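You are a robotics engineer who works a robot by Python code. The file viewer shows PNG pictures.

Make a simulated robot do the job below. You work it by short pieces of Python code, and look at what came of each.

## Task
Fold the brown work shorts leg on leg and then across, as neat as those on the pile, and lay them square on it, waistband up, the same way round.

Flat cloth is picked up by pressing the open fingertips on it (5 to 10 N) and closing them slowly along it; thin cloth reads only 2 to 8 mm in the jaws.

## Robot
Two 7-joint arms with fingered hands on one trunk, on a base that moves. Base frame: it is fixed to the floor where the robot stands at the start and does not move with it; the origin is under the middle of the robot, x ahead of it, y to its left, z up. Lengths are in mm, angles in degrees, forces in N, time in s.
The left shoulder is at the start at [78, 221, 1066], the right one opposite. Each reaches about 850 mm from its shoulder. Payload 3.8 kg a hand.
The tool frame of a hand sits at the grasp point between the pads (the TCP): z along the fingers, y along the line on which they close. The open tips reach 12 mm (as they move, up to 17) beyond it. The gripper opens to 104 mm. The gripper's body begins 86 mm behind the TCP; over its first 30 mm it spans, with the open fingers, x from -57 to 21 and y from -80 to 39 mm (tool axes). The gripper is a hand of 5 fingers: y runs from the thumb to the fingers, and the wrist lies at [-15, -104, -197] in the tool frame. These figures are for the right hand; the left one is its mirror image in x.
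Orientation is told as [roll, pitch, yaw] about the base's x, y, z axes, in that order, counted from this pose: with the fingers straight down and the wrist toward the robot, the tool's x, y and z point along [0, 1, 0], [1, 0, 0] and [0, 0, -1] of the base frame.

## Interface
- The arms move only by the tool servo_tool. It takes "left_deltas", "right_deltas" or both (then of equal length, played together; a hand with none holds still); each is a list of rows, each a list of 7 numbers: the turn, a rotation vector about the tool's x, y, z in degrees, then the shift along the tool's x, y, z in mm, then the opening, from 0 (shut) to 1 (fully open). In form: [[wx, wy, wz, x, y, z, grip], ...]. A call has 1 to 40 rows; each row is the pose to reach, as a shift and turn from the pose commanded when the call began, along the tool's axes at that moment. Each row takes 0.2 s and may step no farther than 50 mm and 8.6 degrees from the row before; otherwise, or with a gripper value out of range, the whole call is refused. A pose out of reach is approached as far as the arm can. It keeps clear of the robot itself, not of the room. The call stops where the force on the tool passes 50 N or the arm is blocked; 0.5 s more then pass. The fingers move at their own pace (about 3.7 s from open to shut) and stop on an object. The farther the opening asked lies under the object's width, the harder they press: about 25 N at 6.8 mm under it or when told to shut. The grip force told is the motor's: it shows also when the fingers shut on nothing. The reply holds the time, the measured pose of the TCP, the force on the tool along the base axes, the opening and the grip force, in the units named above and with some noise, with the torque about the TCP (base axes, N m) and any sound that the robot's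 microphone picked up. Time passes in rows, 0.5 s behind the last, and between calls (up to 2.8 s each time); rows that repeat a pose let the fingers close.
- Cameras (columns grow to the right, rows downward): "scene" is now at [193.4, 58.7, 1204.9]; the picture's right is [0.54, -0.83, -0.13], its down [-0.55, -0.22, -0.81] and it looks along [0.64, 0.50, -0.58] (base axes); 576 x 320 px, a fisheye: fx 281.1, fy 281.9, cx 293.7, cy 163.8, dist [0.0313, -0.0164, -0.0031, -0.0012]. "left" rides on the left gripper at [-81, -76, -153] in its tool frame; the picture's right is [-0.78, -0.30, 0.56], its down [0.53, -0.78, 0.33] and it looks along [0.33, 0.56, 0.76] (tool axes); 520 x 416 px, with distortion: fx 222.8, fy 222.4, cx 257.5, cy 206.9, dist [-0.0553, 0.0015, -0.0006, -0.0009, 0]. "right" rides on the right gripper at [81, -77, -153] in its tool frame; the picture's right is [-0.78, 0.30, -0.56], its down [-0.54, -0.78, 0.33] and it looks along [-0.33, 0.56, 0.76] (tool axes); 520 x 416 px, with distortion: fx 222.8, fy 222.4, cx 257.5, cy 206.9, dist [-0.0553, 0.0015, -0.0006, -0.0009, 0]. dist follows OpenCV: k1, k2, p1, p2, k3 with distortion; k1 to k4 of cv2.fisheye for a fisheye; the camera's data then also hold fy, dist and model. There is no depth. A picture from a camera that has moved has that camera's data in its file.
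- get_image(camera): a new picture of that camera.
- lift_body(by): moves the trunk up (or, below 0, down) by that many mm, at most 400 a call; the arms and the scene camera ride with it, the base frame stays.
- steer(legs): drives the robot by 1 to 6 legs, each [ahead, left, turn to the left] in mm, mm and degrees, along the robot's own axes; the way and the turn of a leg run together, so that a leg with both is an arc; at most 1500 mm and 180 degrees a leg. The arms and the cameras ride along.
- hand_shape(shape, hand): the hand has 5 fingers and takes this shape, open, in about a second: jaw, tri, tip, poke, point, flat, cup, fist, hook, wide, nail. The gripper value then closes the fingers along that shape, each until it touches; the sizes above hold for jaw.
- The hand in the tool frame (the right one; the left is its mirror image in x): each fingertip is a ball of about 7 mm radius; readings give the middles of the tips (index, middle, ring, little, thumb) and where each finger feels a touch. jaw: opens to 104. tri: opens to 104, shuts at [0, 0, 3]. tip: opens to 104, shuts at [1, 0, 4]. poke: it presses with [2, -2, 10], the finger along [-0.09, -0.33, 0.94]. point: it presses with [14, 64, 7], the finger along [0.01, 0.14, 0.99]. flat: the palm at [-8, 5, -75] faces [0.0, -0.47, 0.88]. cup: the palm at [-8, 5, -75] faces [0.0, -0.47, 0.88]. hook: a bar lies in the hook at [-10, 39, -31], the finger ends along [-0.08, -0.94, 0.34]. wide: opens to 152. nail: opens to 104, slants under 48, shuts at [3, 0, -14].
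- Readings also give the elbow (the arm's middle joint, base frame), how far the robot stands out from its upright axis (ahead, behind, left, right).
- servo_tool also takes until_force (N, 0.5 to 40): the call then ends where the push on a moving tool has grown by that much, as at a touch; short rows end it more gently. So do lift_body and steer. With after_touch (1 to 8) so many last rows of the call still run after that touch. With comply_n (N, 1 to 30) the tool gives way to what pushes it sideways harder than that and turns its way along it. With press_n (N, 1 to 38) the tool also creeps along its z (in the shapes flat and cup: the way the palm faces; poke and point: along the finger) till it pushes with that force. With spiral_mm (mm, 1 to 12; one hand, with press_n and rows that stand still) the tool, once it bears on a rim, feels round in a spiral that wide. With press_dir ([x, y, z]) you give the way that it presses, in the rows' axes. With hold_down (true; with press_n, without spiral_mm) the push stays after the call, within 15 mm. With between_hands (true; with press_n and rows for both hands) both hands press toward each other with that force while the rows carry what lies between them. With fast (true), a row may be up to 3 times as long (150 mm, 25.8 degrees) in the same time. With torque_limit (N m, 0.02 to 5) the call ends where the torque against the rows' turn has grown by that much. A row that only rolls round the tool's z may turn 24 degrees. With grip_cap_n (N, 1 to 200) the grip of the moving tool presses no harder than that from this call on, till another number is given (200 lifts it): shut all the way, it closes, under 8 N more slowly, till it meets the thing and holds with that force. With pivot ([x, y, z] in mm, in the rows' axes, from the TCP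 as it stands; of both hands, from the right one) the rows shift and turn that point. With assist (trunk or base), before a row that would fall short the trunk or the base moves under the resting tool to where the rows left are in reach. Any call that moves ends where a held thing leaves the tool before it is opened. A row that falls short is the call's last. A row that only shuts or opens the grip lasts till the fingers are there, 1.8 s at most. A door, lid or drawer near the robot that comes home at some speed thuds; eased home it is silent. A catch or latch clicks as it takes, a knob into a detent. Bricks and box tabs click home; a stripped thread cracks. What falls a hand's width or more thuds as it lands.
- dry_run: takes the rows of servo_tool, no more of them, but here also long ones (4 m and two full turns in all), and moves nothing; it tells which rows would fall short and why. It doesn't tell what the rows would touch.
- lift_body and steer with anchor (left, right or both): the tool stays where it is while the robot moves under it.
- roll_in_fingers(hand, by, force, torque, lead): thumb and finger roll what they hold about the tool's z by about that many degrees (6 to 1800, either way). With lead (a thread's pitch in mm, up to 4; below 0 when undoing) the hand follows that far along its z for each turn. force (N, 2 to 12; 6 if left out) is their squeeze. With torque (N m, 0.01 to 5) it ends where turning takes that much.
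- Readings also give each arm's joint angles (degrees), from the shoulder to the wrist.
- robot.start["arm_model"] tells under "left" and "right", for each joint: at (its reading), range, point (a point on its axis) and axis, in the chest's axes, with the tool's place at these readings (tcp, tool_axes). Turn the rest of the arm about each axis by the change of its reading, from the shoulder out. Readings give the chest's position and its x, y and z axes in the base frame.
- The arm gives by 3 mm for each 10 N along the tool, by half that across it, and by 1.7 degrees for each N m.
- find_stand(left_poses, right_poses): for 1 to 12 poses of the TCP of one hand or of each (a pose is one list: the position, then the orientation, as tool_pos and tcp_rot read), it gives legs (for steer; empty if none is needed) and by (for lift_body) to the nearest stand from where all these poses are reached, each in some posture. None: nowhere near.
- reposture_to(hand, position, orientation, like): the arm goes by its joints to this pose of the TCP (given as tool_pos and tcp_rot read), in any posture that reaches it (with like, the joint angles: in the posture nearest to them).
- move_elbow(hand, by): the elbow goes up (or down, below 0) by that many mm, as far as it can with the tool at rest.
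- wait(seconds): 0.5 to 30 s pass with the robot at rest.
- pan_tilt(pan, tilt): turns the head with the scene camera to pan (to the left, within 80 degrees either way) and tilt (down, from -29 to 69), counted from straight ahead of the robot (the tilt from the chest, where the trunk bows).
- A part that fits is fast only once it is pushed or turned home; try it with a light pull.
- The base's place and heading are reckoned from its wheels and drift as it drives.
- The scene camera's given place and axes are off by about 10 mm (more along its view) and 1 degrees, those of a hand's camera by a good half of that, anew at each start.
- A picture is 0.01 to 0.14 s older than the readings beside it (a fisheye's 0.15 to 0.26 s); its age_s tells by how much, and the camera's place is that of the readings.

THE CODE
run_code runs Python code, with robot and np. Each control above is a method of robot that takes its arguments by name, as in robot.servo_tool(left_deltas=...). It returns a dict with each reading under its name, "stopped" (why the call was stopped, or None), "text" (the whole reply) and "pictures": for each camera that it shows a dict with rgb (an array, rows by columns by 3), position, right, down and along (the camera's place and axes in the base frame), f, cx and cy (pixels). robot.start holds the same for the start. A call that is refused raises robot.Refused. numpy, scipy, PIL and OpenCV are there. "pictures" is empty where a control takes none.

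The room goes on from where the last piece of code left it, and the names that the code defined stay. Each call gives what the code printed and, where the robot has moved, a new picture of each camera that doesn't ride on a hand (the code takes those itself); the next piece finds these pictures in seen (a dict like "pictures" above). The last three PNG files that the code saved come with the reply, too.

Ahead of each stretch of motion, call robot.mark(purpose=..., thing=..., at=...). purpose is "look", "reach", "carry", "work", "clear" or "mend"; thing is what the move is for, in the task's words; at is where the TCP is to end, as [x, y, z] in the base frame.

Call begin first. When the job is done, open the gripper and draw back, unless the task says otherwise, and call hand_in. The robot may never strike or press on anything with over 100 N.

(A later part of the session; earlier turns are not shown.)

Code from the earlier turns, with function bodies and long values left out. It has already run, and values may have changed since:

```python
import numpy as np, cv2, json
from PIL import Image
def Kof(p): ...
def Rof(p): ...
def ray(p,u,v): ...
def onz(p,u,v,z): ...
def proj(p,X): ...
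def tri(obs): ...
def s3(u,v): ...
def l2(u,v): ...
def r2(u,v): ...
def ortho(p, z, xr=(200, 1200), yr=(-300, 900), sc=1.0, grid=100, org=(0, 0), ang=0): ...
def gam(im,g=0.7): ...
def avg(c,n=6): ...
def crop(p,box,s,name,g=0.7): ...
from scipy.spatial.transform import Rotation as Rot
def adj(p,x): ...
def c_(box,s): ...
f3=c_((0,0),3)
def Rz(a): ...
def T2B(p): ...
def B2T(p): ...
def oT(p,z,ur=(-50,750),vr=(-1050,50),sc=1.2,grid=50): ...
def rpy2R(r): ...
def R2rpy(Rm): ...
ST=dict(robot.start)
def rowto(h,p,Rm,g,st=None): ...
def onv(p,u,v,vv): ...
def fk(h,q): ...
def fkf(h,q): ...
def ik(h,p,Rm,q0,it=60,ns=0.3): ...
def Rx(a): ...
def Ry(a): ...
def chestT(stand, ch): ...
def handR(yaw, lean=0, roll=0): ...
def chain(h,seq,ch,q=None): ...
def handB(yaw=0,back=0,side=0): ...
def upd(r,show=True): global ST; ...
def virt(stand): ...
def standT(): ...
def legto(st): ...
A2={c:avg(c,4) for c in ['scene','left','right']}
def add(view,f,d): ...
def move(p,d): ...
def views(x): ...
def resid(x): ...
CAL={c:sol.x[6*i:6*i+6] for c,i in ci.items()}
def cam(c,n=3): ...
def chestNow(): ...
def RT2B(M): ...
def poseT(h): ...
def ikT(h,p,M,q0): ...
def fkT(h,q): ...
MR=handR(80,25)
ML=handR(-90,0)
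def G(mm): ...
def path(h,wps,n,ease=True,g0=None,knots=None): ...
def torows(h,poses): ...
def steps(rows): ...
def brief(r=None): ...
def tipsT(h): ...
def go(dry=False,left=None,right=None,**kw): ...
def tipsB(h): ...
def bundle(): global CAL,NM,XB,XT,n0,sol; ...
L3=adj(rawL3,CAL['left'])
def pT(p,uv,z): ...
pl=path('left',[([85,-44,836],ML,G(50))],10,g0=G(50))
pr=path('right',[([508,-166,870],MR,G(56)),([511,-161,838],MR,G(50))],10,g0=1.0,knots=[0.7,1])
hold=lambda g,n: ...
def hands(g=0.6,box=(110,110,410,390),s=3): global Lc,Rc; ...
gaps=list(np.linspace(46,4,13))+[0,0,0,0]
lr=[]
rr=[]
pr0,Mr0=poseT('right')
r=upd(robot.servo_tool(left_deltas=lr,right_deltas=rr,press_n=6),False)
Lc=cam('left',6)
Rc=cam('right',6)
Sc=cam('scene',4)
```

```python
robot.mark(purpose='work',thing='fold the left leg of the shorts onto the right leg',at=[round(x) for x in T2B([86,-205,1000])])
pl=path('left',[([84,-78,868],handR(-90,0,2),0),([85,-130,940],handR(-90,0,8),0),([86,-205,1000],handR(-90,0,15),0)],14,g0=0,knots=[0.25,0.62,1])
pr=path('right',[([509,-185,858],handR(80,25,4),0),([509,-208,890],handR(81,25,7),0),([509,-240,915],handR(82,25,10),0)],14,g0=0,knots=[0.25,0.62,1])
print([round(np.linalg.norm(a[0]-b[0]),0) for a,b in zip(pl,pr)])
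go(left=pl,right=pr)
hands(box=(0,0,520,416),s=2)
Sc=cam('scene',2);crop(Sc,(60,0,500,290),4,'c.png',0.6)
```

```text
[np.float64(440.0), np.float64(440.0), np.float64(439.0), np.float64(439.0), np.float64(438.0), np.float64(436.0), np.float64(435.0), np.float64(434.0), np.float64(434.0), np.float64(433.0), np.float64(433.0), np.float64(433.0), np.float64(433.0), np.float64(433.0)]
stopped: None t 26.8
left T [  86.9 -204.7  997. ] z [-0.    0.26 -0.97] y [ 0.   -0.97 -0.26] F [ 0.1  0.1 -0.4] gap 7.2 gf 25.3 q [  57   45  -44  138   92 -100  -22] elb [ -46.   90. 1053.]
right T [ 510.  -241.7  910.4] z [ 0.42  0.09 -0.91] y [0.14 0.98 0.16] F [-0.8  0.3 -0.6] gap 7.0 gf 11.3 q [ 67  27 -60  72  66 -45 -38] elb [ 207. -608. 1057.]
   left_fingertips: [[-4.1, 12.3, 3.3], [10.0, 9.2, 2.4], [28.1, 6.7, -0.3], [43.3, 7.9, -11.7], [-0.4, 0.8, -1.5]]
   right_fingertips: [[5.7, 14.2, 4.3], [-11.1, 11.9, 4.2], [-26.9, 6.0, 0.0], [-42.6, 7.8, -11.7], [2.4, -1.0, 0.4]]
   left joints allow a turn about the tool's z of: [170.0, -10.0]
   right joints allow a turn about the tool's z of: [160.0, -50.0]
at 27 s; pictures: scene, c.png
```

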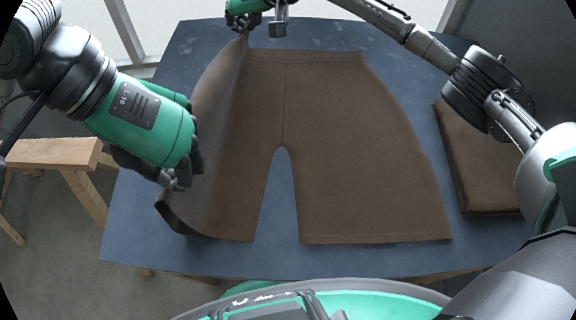

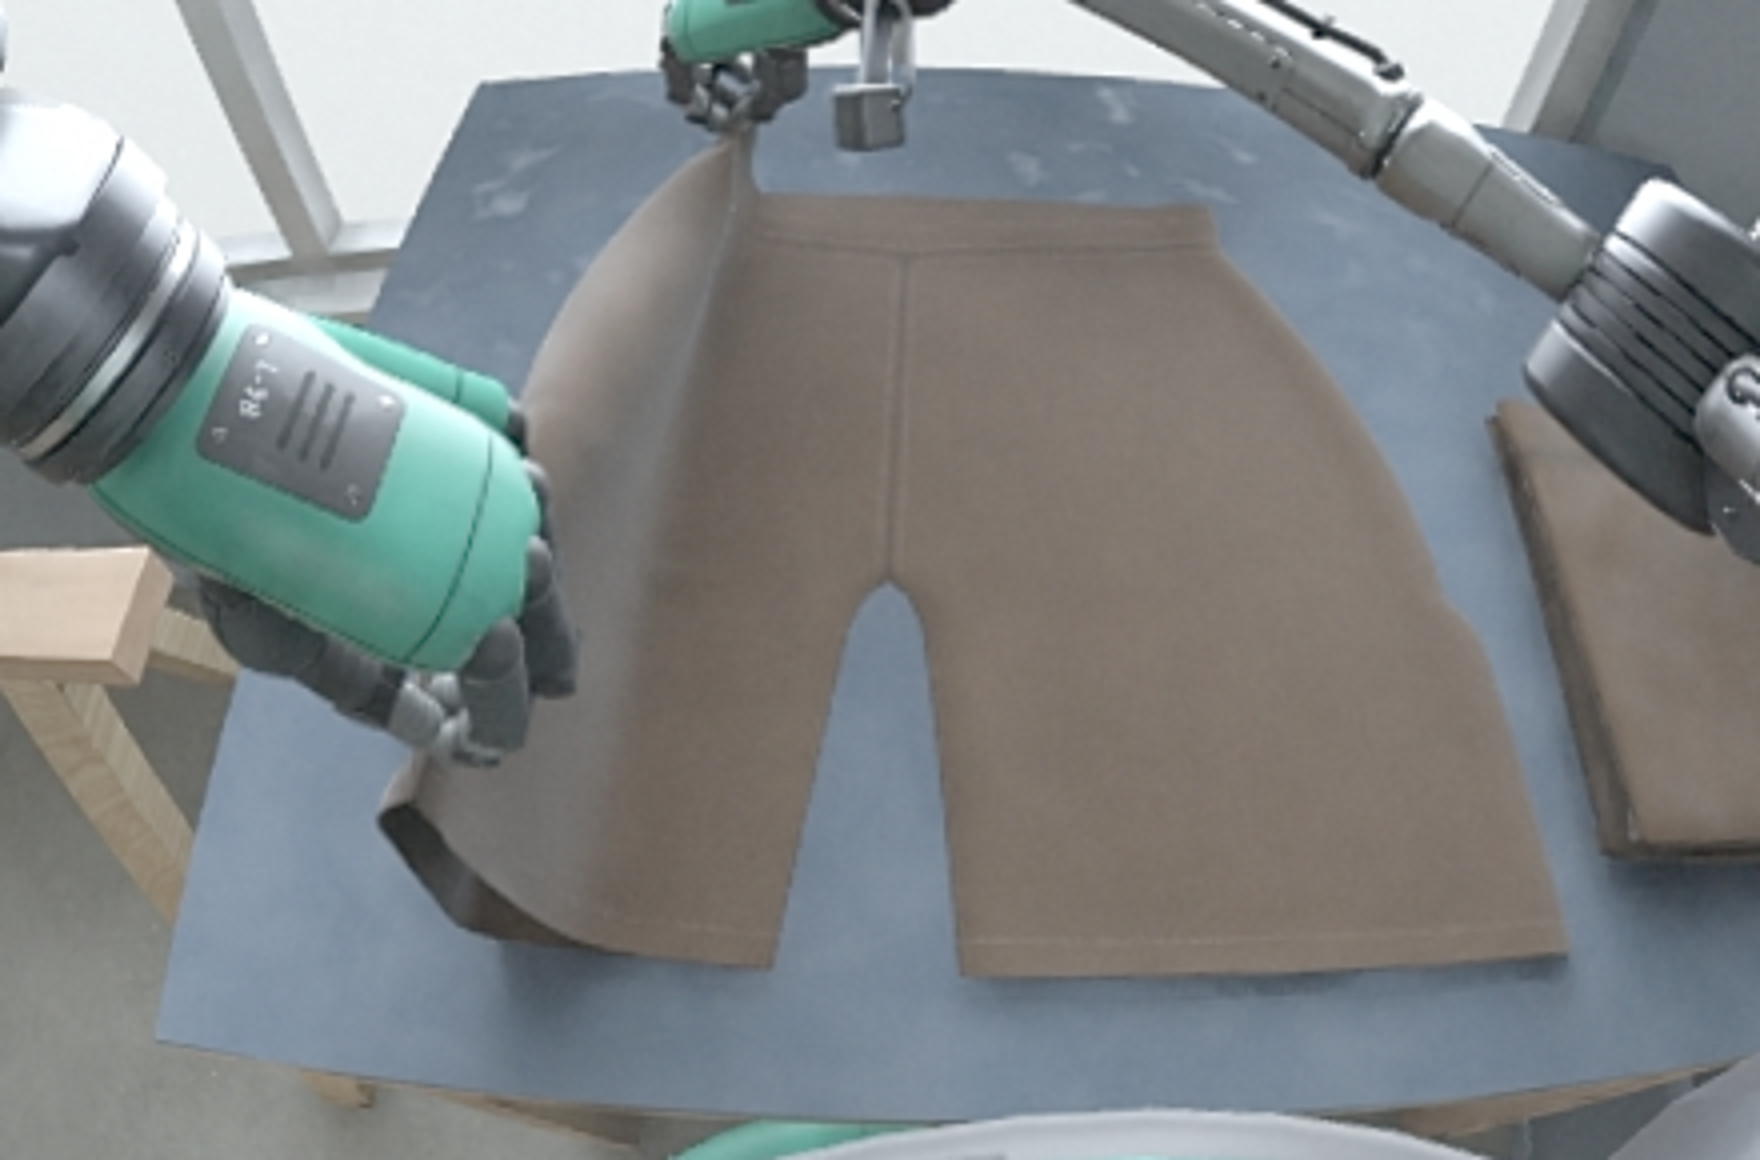

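```python
Lc=cam('left',4);Rc=cam('right',4)
crop(Lc,(100,60,420,400),4,'a.png',0.6);crop(Rc,(60,60,380,400),4,'b.png',0.5)
```

```text
at 27 s; pictures: a.png, b.png
```

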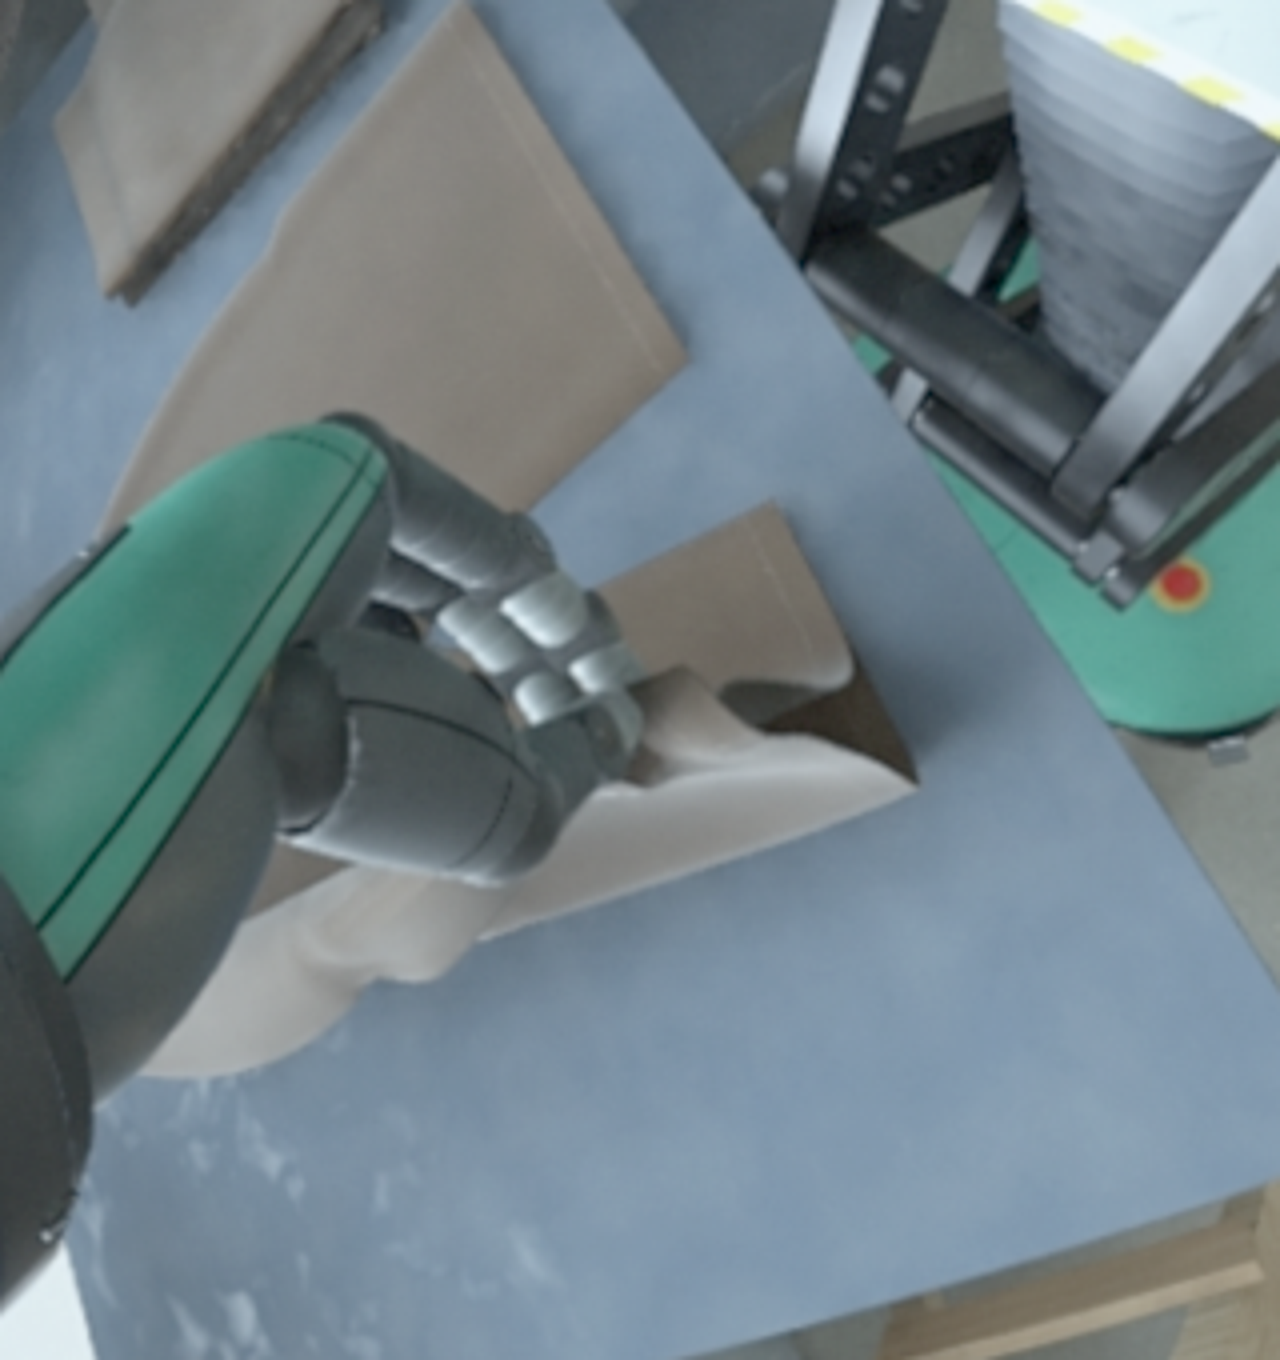

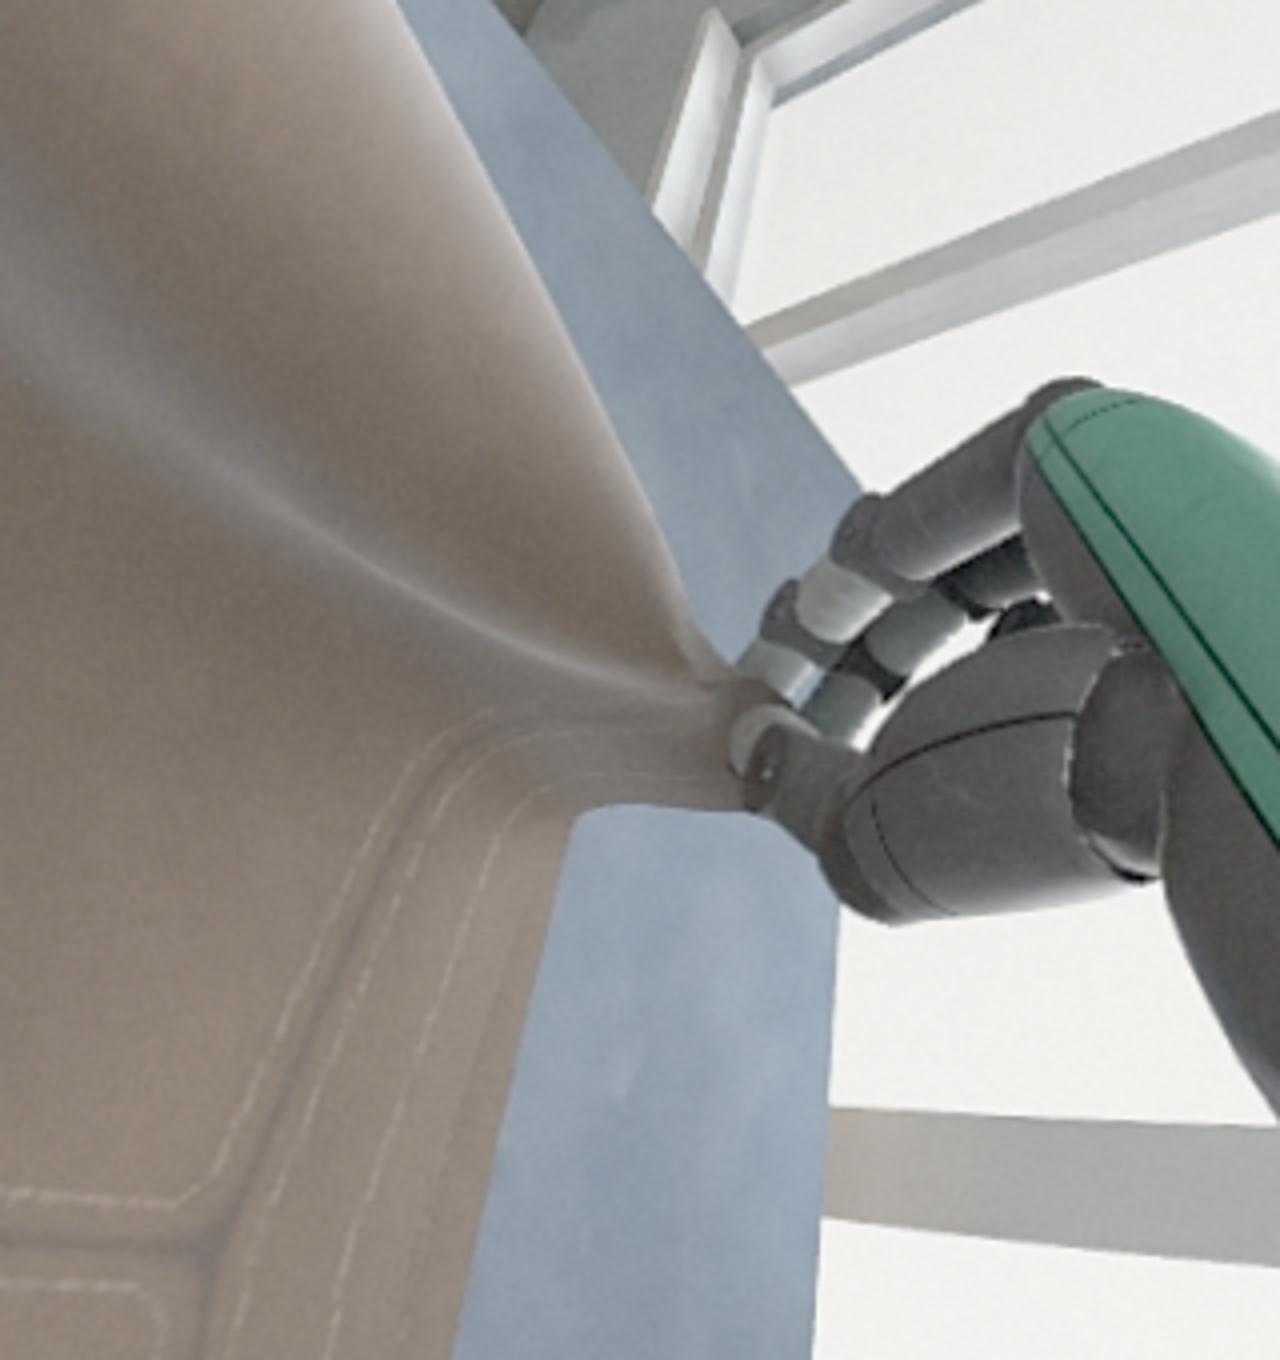

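```python
for pe,Me in [([88,-235,1065],handR(-90,0,20)),([88,-235,1065],handR(-80,0,25))]:
    print(ikT('left',pe,Me,ST['left_joint angles'])[:3])
    pl=path('left',[(pe,Me,0)],6,g0=0); pr=path('right',[([509,-255,938],handR(83,25,13),0)],6,g0=0)
    go(True,left=pl,right=pr)
# the way down, as seen from the stand 200 mm to the right
c=standT();dv=np.array([0,200.,0])
pl=[(np.array(p)+dv,M,0) for p,M in [([88,-435,1065],handR(-90,0,20)),([86,-520,1005],handR(-90,0,30)),([84,-590,915],handR(-90,0,40)),([84,-619,845],handR(-90,0,45))]]
pr=[(np.array(p)+dv,M,0) for p,M in [([509,-455,938],handR(83,25,13)),([509,-478,908],handR(85,25,19)),([509,-495,875],handR(87,25,24)),([509,-505,848],handR(88,25,28))]]
go(True,left=pl,right=pr)
```

```text
(array([105.44806893,  45.56840729, -76.49653034, 132.7277634 ,
       113.10657059, -83.69637867, -15.49951367]), np.float64(3.320599673073708e-13), np.float64(0.0))
{'left_deltas': (np.float64(15.5), np.float64(1.0)), 'right_deltas': (np.float64(6.4), np.float64(0.8))}
every row is in reach
left fingertips at the last pose, as now bent (base frame): [[439.0, 431.0, 1057.0], [452.0, 439.0, 1060.0], [468.0, 447.0, 1063.0], [483.0, 448.0, 1074.0], [439.0, 440.0, 1066.0]]
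right fingertips at the last pose, as now bent (base frame): [[827.0, 600.0, 935.0], [843.0, 601.0, 941.0], [858.0, 597.0, 950.0], [868.0, 597.0, 967.0], [834.0, 585.0, 937.0]]
(array([111.39449995,  43.61038961, -80.19151435, 135.10467185,
       108.57614666, -83.65509956,  -2.9407066 ]), np.float64(3.1966527214996156e-13), np.float64(0.0))
{'left_deltas': (np.float64(15.5), np.float64(2.9)), 'right_deltas': (np.float64(6.4), np.float64(0.8))}
every row is in reach
left fingertips at the last pose, as now bent (base frame): [[441.0, 432.0, 1056.0], [453.0, 442.0, 1060.0], [467.0, 451.0, 1064.0], [482.0, 454.0, 1076.0], [439.0, 440.0, 1066.0]]
right fingertips at the last pose, as now bent (base frame): [[827.0, 600.0, 935.0], [843.0, 601.0, 941.0], [858.0, 597.0, 950.0], [868.0, 597.0, 967.0], [834.0, 585.0, 937.0]]
{'left_deltas': (np.float64(114.0), np.float64(10.0)), 'right_deltas': (np.float64(37.8), np.float64(6.3))}
every row is in reach
left fingertips at the last pose, as now bent (base frame): [[506.0, 264.0, 833.0], [519.0, 271.0, 837.0], [535.0, 277.0, 840.0], [552.0, 275.0, 848.0], [507.0, 269.0, 845.0]]
right fingertips at the last pose, as now bent (base frame): [[845.0, 553.0, 849.0], [862.0, 554.0, 854.0], [877.0, 549.0, 860.0], [889.0, 547.0, 877.0], [853.0, 539.0, 847.0]]
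at 27 s; pictures: scene
```

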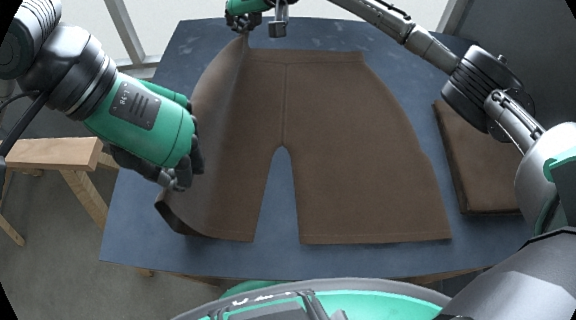

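```python
X,res=tri([(L3,*f3(800,228)),(Lc,100+810/4,60+265/4)]);print('knee right end',B2T(X).round(),res)
X,res=tri([(L3,*f3(965,325)),(Lc,100+1075/4,60+490/4)]);print('knee left end',B2T(X).round(),res)
robot.mark(purpose='work',thing='fold the left leg of the shorts onto the right leg',at=[round(x) for x in T2B([88,-435,1065])])
pl=path('left',[([88,-235,1065],handR(-90,0,20),0)],6,g0=0); pr=path('right',[([509,-255,938],handR(83,25,13),0)],6,g0=0)
go(left=pl,right=pr)
c=standT()
leg=legto((c[0]-2,c[1]-200,c[2]));print(leg)
r=upd(robot.steer(legs=[leg]),False);brief(r);print(standT())
Lc=cam('left',3);Rc=cam('right',3);Sc=cam('scene',3)
crop(Lc,(60,0,460,416),3,'a.png',0.6);crop(Rc,(0,0,400,416),3,'b.png',0.5);crop(Sc,(0,0,576,320),3,'c.png',0.6)
```

```text
knee right end [  -8. -409.  759.] [np.float64(0.17006532728328871), np.float64(0.17006532728329588)]
knee left end [ -46. -244.  749.] [np.float64(0.7744848194505074), np.float64(0.7744848194507145)]
stopped: None t 29.1
left T [  88.5 -234.9 1064.6] z [-0.    0.34 -0.94] y [-0.   -0.94 -0.34] F [ 1.6  0.1 -1.1] gap 7.1 gf 24.8 q [  81   37  -54  132  103 -102  -10] elb [  21.   71. 1128.]
right T [ 509.2 -254.6  937.6] z [ 0.42  0.15 -0.9 ] y [0.12 0.97 0.22] F [-0.9  0.2 -0.6] gap 7.0 gf 11.2 q [ 67  30 -57  76  71 -46 -40] elb [ 205. -628. 1059.]
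   left_fingertips: [[-4.1, 12.3, 3.3], [10.0, 9.2, 2.4], [28.1, 6.7, -0.3], [43.3, 7.9, -11.7], [-0.7, 1.6, -2.2]]
   right_fingertips: [[6.3, 12.3, 4.4], [-11.1, 11.9, 4.2], [-26.9, 6.0, 0.0], [-42.6, 7.8, -11.7], [2.4, -1.0, 0.4]]
   left joints allow a turn about the tool's z of: [160.0, -30.0]
   right joints allow a turn about the tool's z of: [180.0, -60.0]
[-54.546342099829545, -192.42841932398747, 0.0]
stopped: None t 31.9
left T [  87.6 -434.3 1064.4] z [-0.    0.34 -0.94] y [-0.   -0.94 -0.34] F [ 1.3  0.1 -0.9] gap 7.1 gf 24.7 q [  81   37  -54  132  103 -102  -10] elb [  19. -129. 1127.]
right T [ 508.1 -453.7  937.4] z [ 0.41  0.15 -0.9 ] y [0.12 0.97 0.22] F [-1.2  0.2 -0.5] gap 7.0 gf 11.1 q [ 66  30 -57  76  71 -46 -40] elb [ 204. -829. 1059.]
   left_fingertips: [[-4.1, 12.3, 3.3], [10.0, 9.2, 2.4], [28.1, 6.7, -0.3], [43.3, 7.9, -11.7], [-0.7, 1.6, -2.2]]
   right_fingertips: [[6.3, 12.3, 4.4], [-11.1, 11.9, 4.2], [-26.9, 6.0, 0.0], [-42.6, 7.8, -11.7], [2.4, -1.0, 0.4]]
[-156.5801693  -568.69013932   15.65313368]
at 32 s; pictures: scene, a.png, b.png, c.png
```

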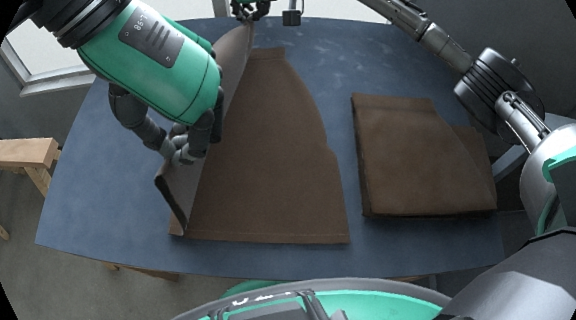

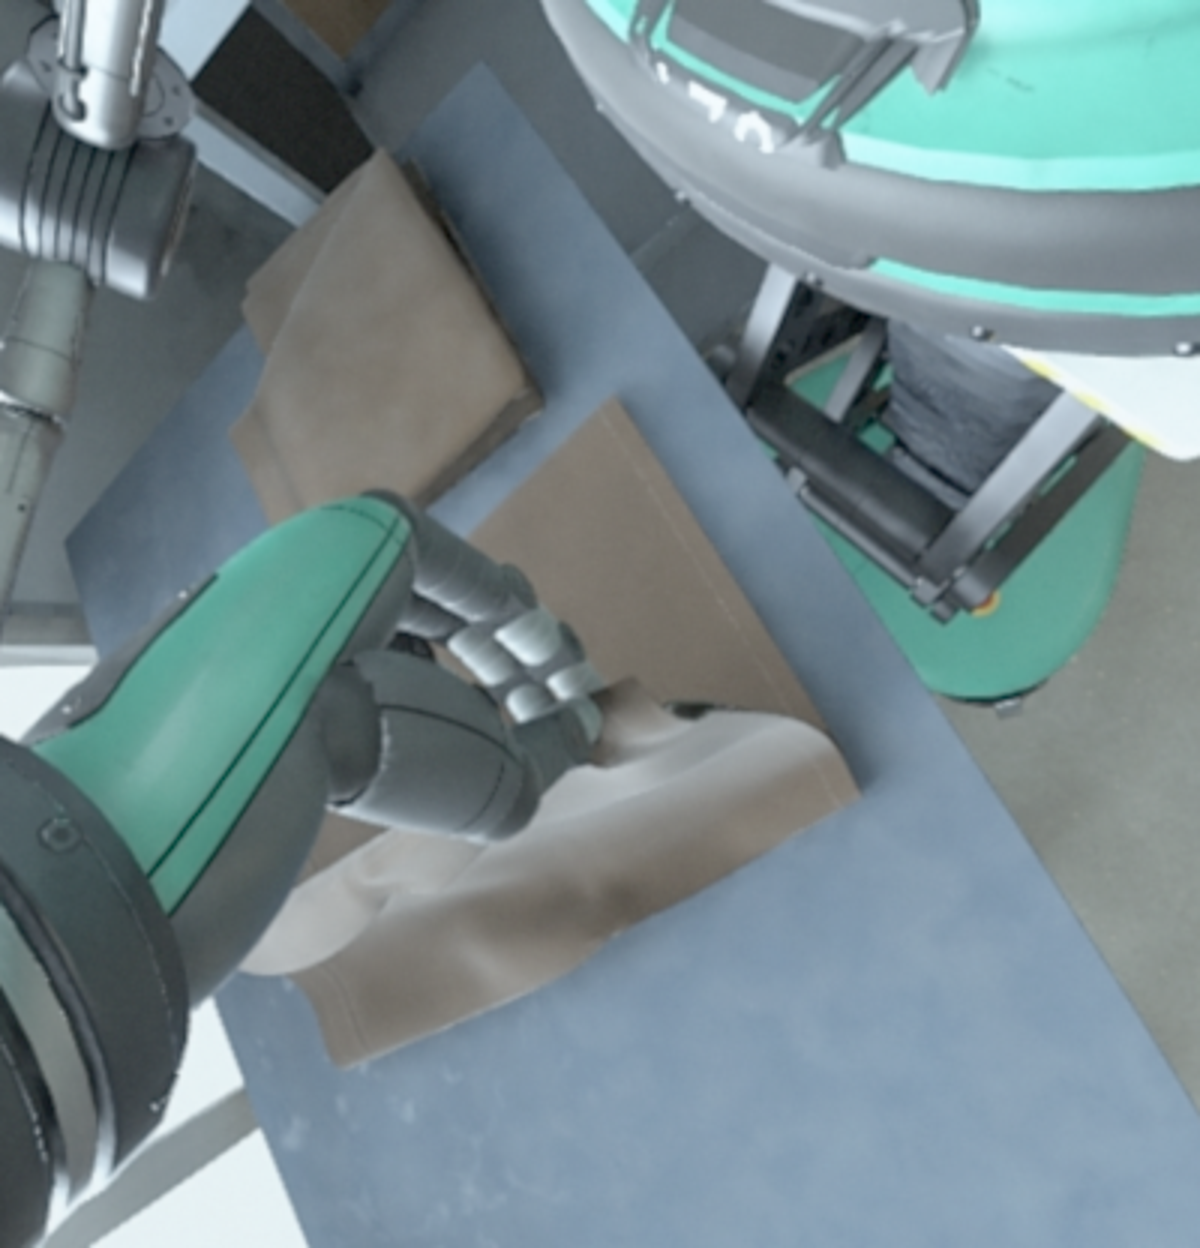

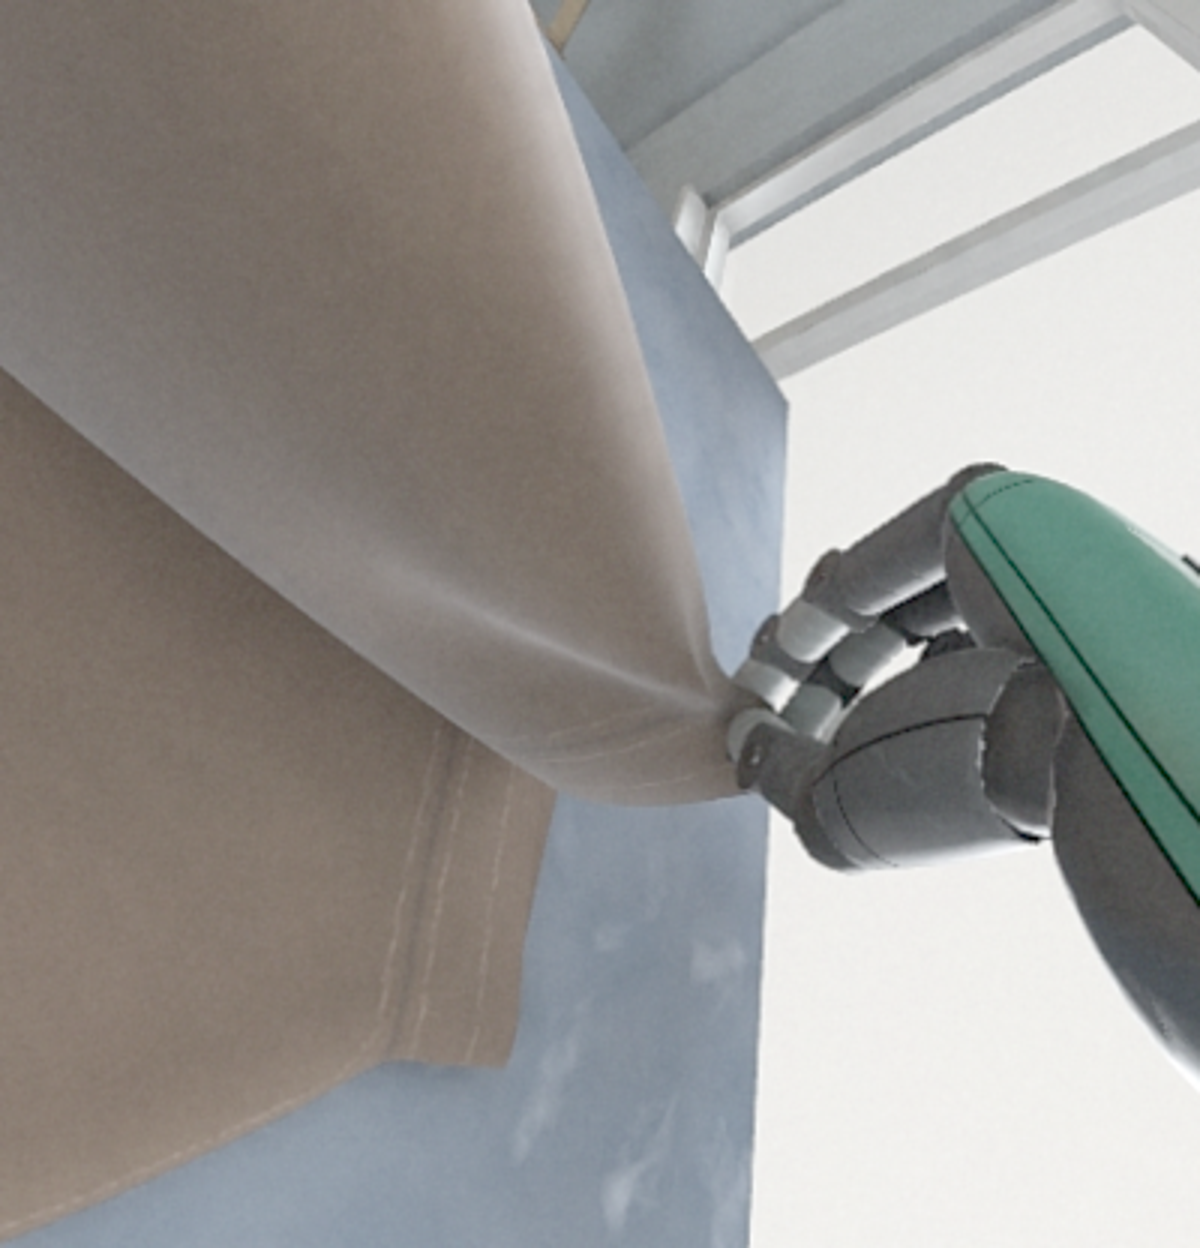

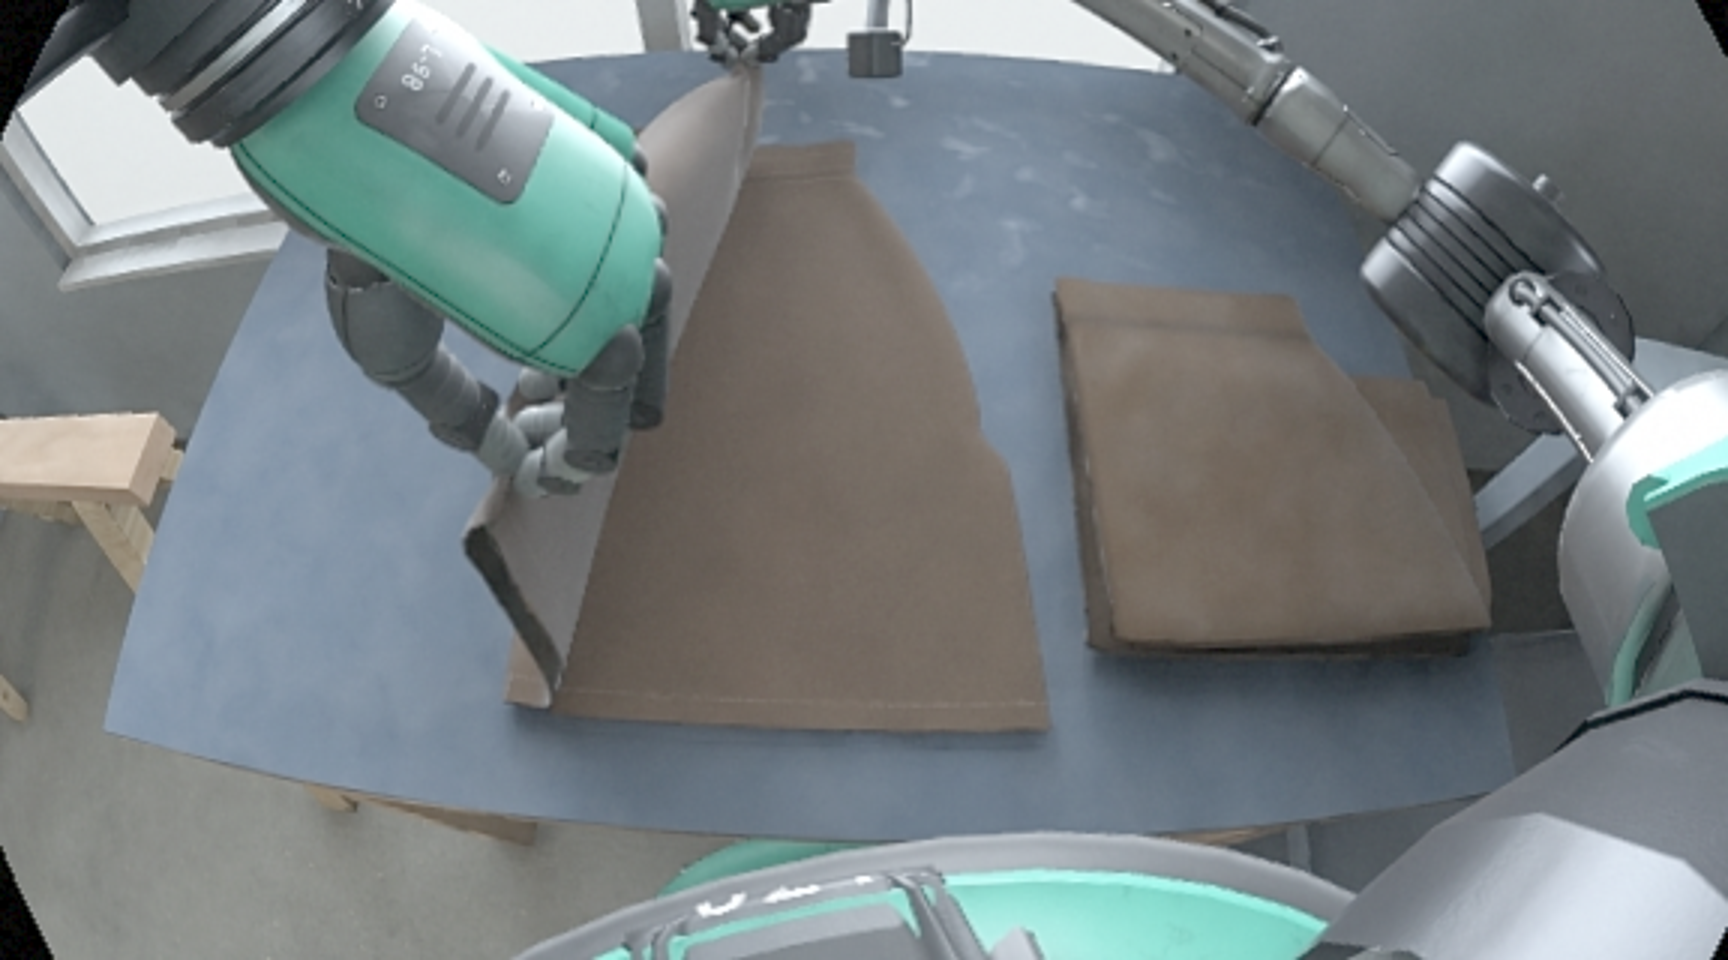

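```python
ZT=816.
S2=adj(A2['scene'],CAL['scene'])
for n,a,b,z in [('tableNL',(298,779),(104,730),ZT),('pileFL',(1307,300),(1058,278),844),('pileFR',(1488,323),(1292,295),848),('pileNLlow',(1379,635),(1087,645),829),('hemRout',(1359,716),(1050,730),824),('waistR',(1091,152),(856,141),827),('notch',(1262,443),(981,430),824)]:
    print(n,pT(S2,f3(*a),z).round(1),pT(Sc,f3(*b),z).round(1))
print('trail corner',pT(Sc,f3(504,703),822).round(1), pT(Lc,(60+862/3,795/3),822).round(1),'waist fold',pT(Lc,(60+338/3,1066/3),824).round(1))
print('left cam: hemRout',pT(Lc,(60+616/3,397/3),824).round(1),' right cam: waistR',pT(Rc,(510/3,1067/3),834).round(1),pT(Rc,(385/3,1062/3),834).round(1))
Image.fromarray(gam(oT(Sc,820))).save('a.png')
Image.fromarray(gam(oT(Lc,820))).save('b.png')
```

```text
tableNL [-1.20e+00 -1.00e-01  8.16e+02] [-2.30e+00  2.00e-01  8.16e+02]
pileFL [ 371.6 -682.8  844. ] [ 370.8 -680.7  844. ]
pileFR [ 369.7 -868.6  848. ] [ 371.1 -866.1  848. ]
pileNLlow [ 109.2 -678.1  829. ] [ 107.2 -677.5  829. ]
hemRout [  58.5 -654.9  824. ] [  58.8 -654.1  824. ]
waistR [ 541.9 -535.   827. ] [ 536.2 -531.3  827. ]
notch [ 252.  -621.3  824. ] [ 252.6 -621.7  824. ]
trail corner [  61.4 -341.7  822. ] [  61.1 -347.2  822. ] waist fold [ 547.  -332.4  824. ]
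left cam: hemRout [  58.1 -651.2  824. ]  right cam: waistR [ 539.5 -531.1  834. ] [ 496.9 -532.5  834. ]
at 32 s; pictures: a.png, b.png
```

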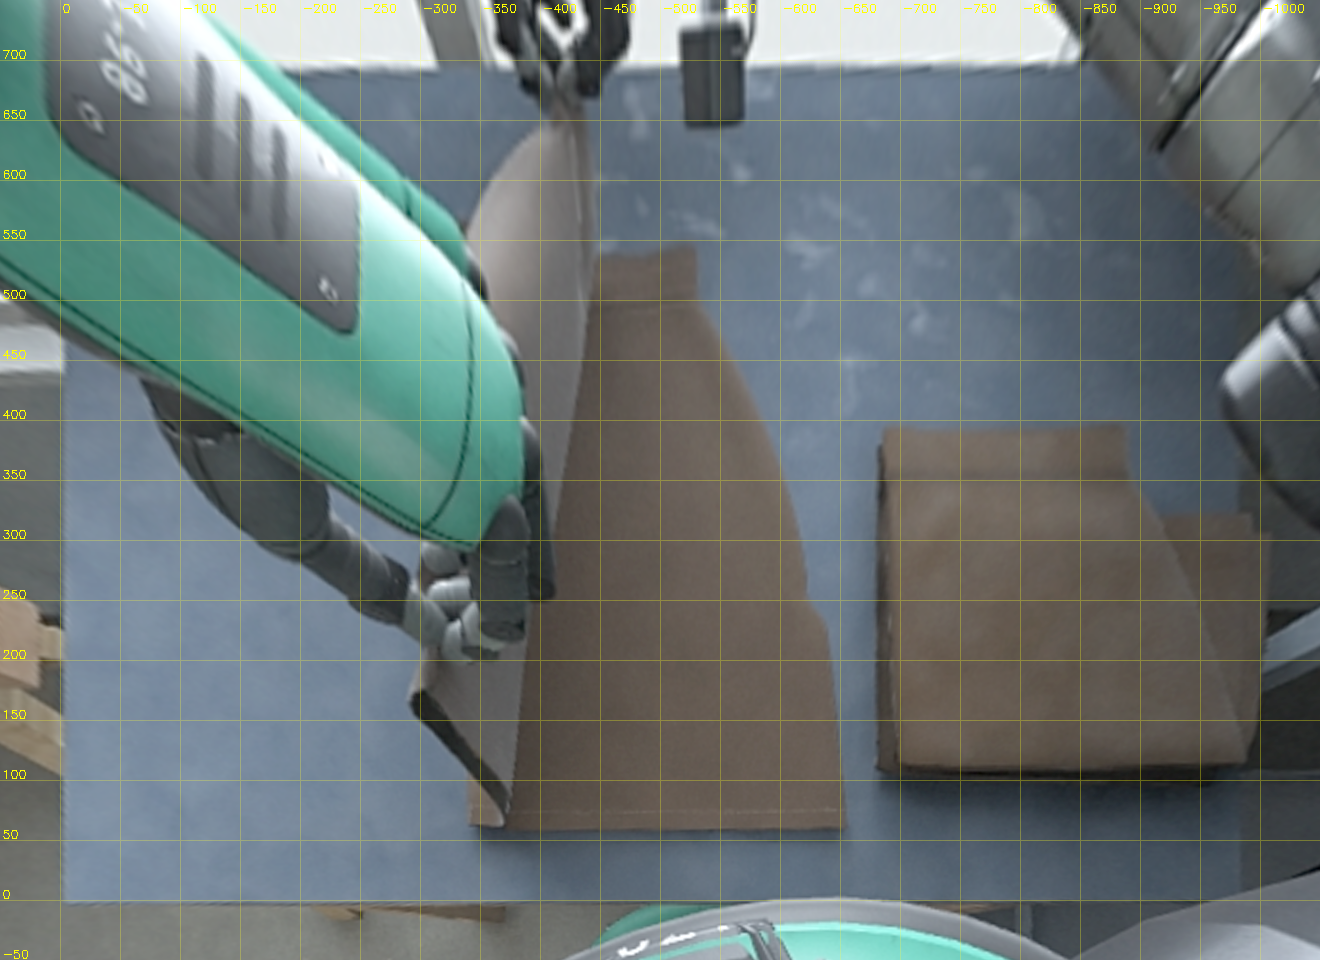

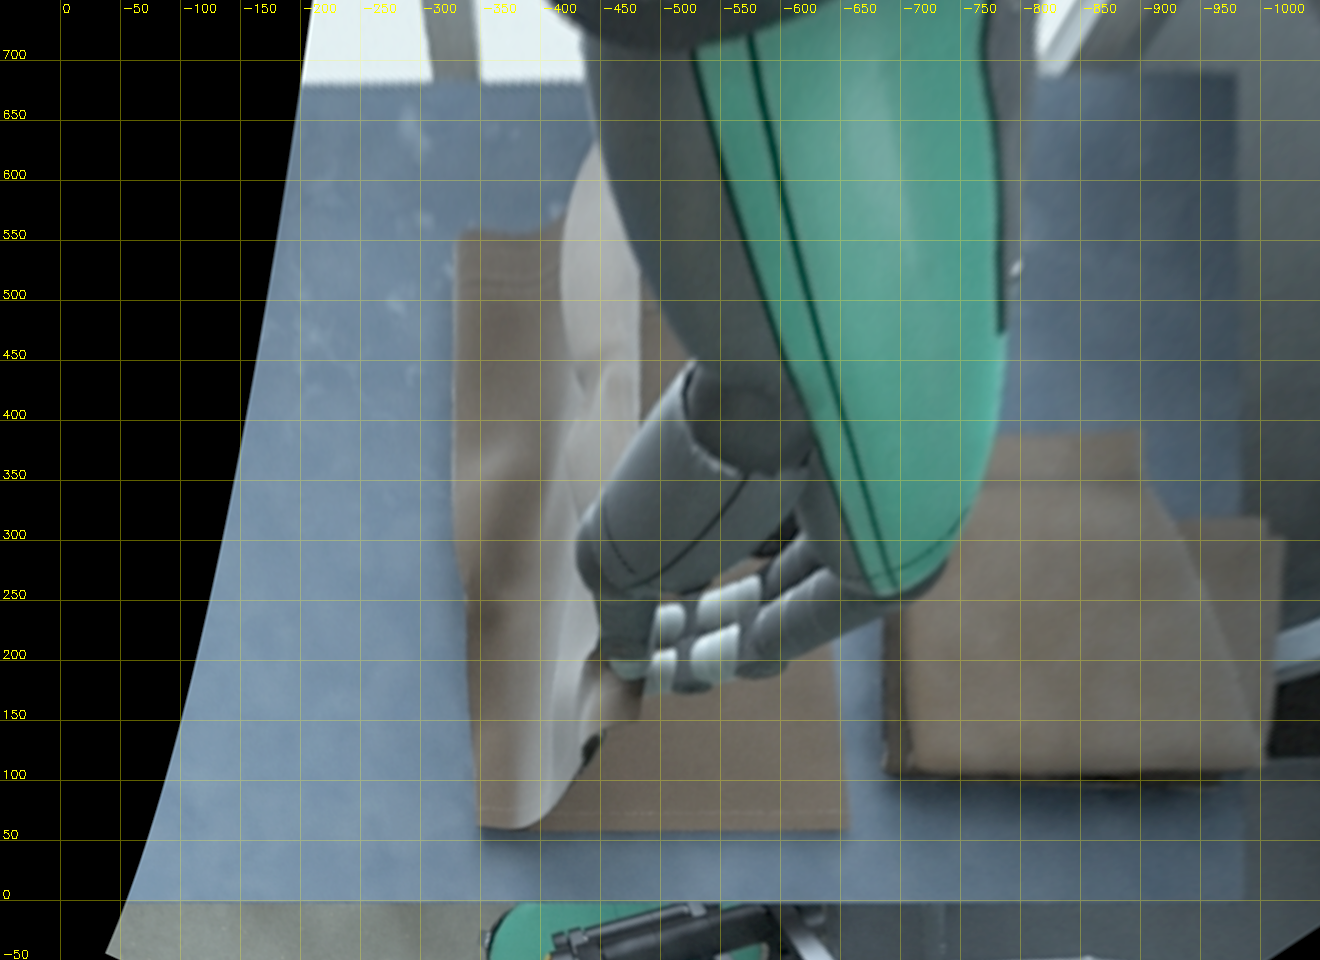

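```python
robot.mark(purpose='work',thing='fold the left leg of the shorts onto the right leg',at=[round(x) for x in T2B([84,-608,850])])
kn=[0.38,0.74,1]
pl=path('left',[([87,-520,1000],handR(-90,0,26),0),([85,-582,915],handR(-90,0,32),0),([84,-610,850],handR(-90,0,35),0)],16,g0=0,knots=kn)
pr=path('right',[([508,-481,906],handR(85,25,19),0),([508,-501,875],handR(87,25,24),0),([508,-511,851],handR(89,25,28),0)],16,g0=0,knots=kn)
go(left=pl,right=pr)
def three(lb=(60,0,460,416),rb=(0,0,400,416),sb=(0,0,576,320),n=3):
    global Lc,Rc,Sc
    Lc=cam('left',n);Rc=cam('right',n);Sc=cam('scene',n)
    crop(Lc,lb,3,'a.png',0.6);crop(Rc,rb,3,'b.png',0.5);crop(Sc,sb,3,'c.png',0.6)
three()
```

```text
stopped: None t 35.7
left T [  84.1 -610.7  850.3] z [-0.    0.57 -0.82] y [-0.   -0.82 -0.57] F [0.4 0.1 0.2] gap 7.2 gf 25.1 q [ 73  -2 -94 107  67 -92   4] elb [  92. -309. 1061.]
right T [ 508.1 -511.5  851.6] z [ 0.42  0.42 -0.8 ] y [0.02 0.88 0.47] F [-0.9 -0.5 -0.8] gap 7.0 gf 11.2 q [ 46  32 -40  70 103 -38 -86] elb [ 153. -857.  993.]
   left_fingertips: [[-4.1, 12.3, 3.3], [10.0, 9.2, 2.4], [27.5, 6.1, -0.3], [43.3, 7.9, -11.7], [-1.0, 2.1, -1.3]]
   right_fingertips: [[6.3, 12.3, 4.4], [-11.3, 10.7, 4.0], [-26.9, 6.0, 0.0], [-42.6, 7.8, -11.7], [2.4, -1.0, 0.4]]
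   left joints allow a turn about the tool's z of: [80.0, -30.0]
   right joints allow a turn about the tool's z of: [20.0, -120.0]
at 36 s; pictures: scene, a.png, b.png, c.png
```

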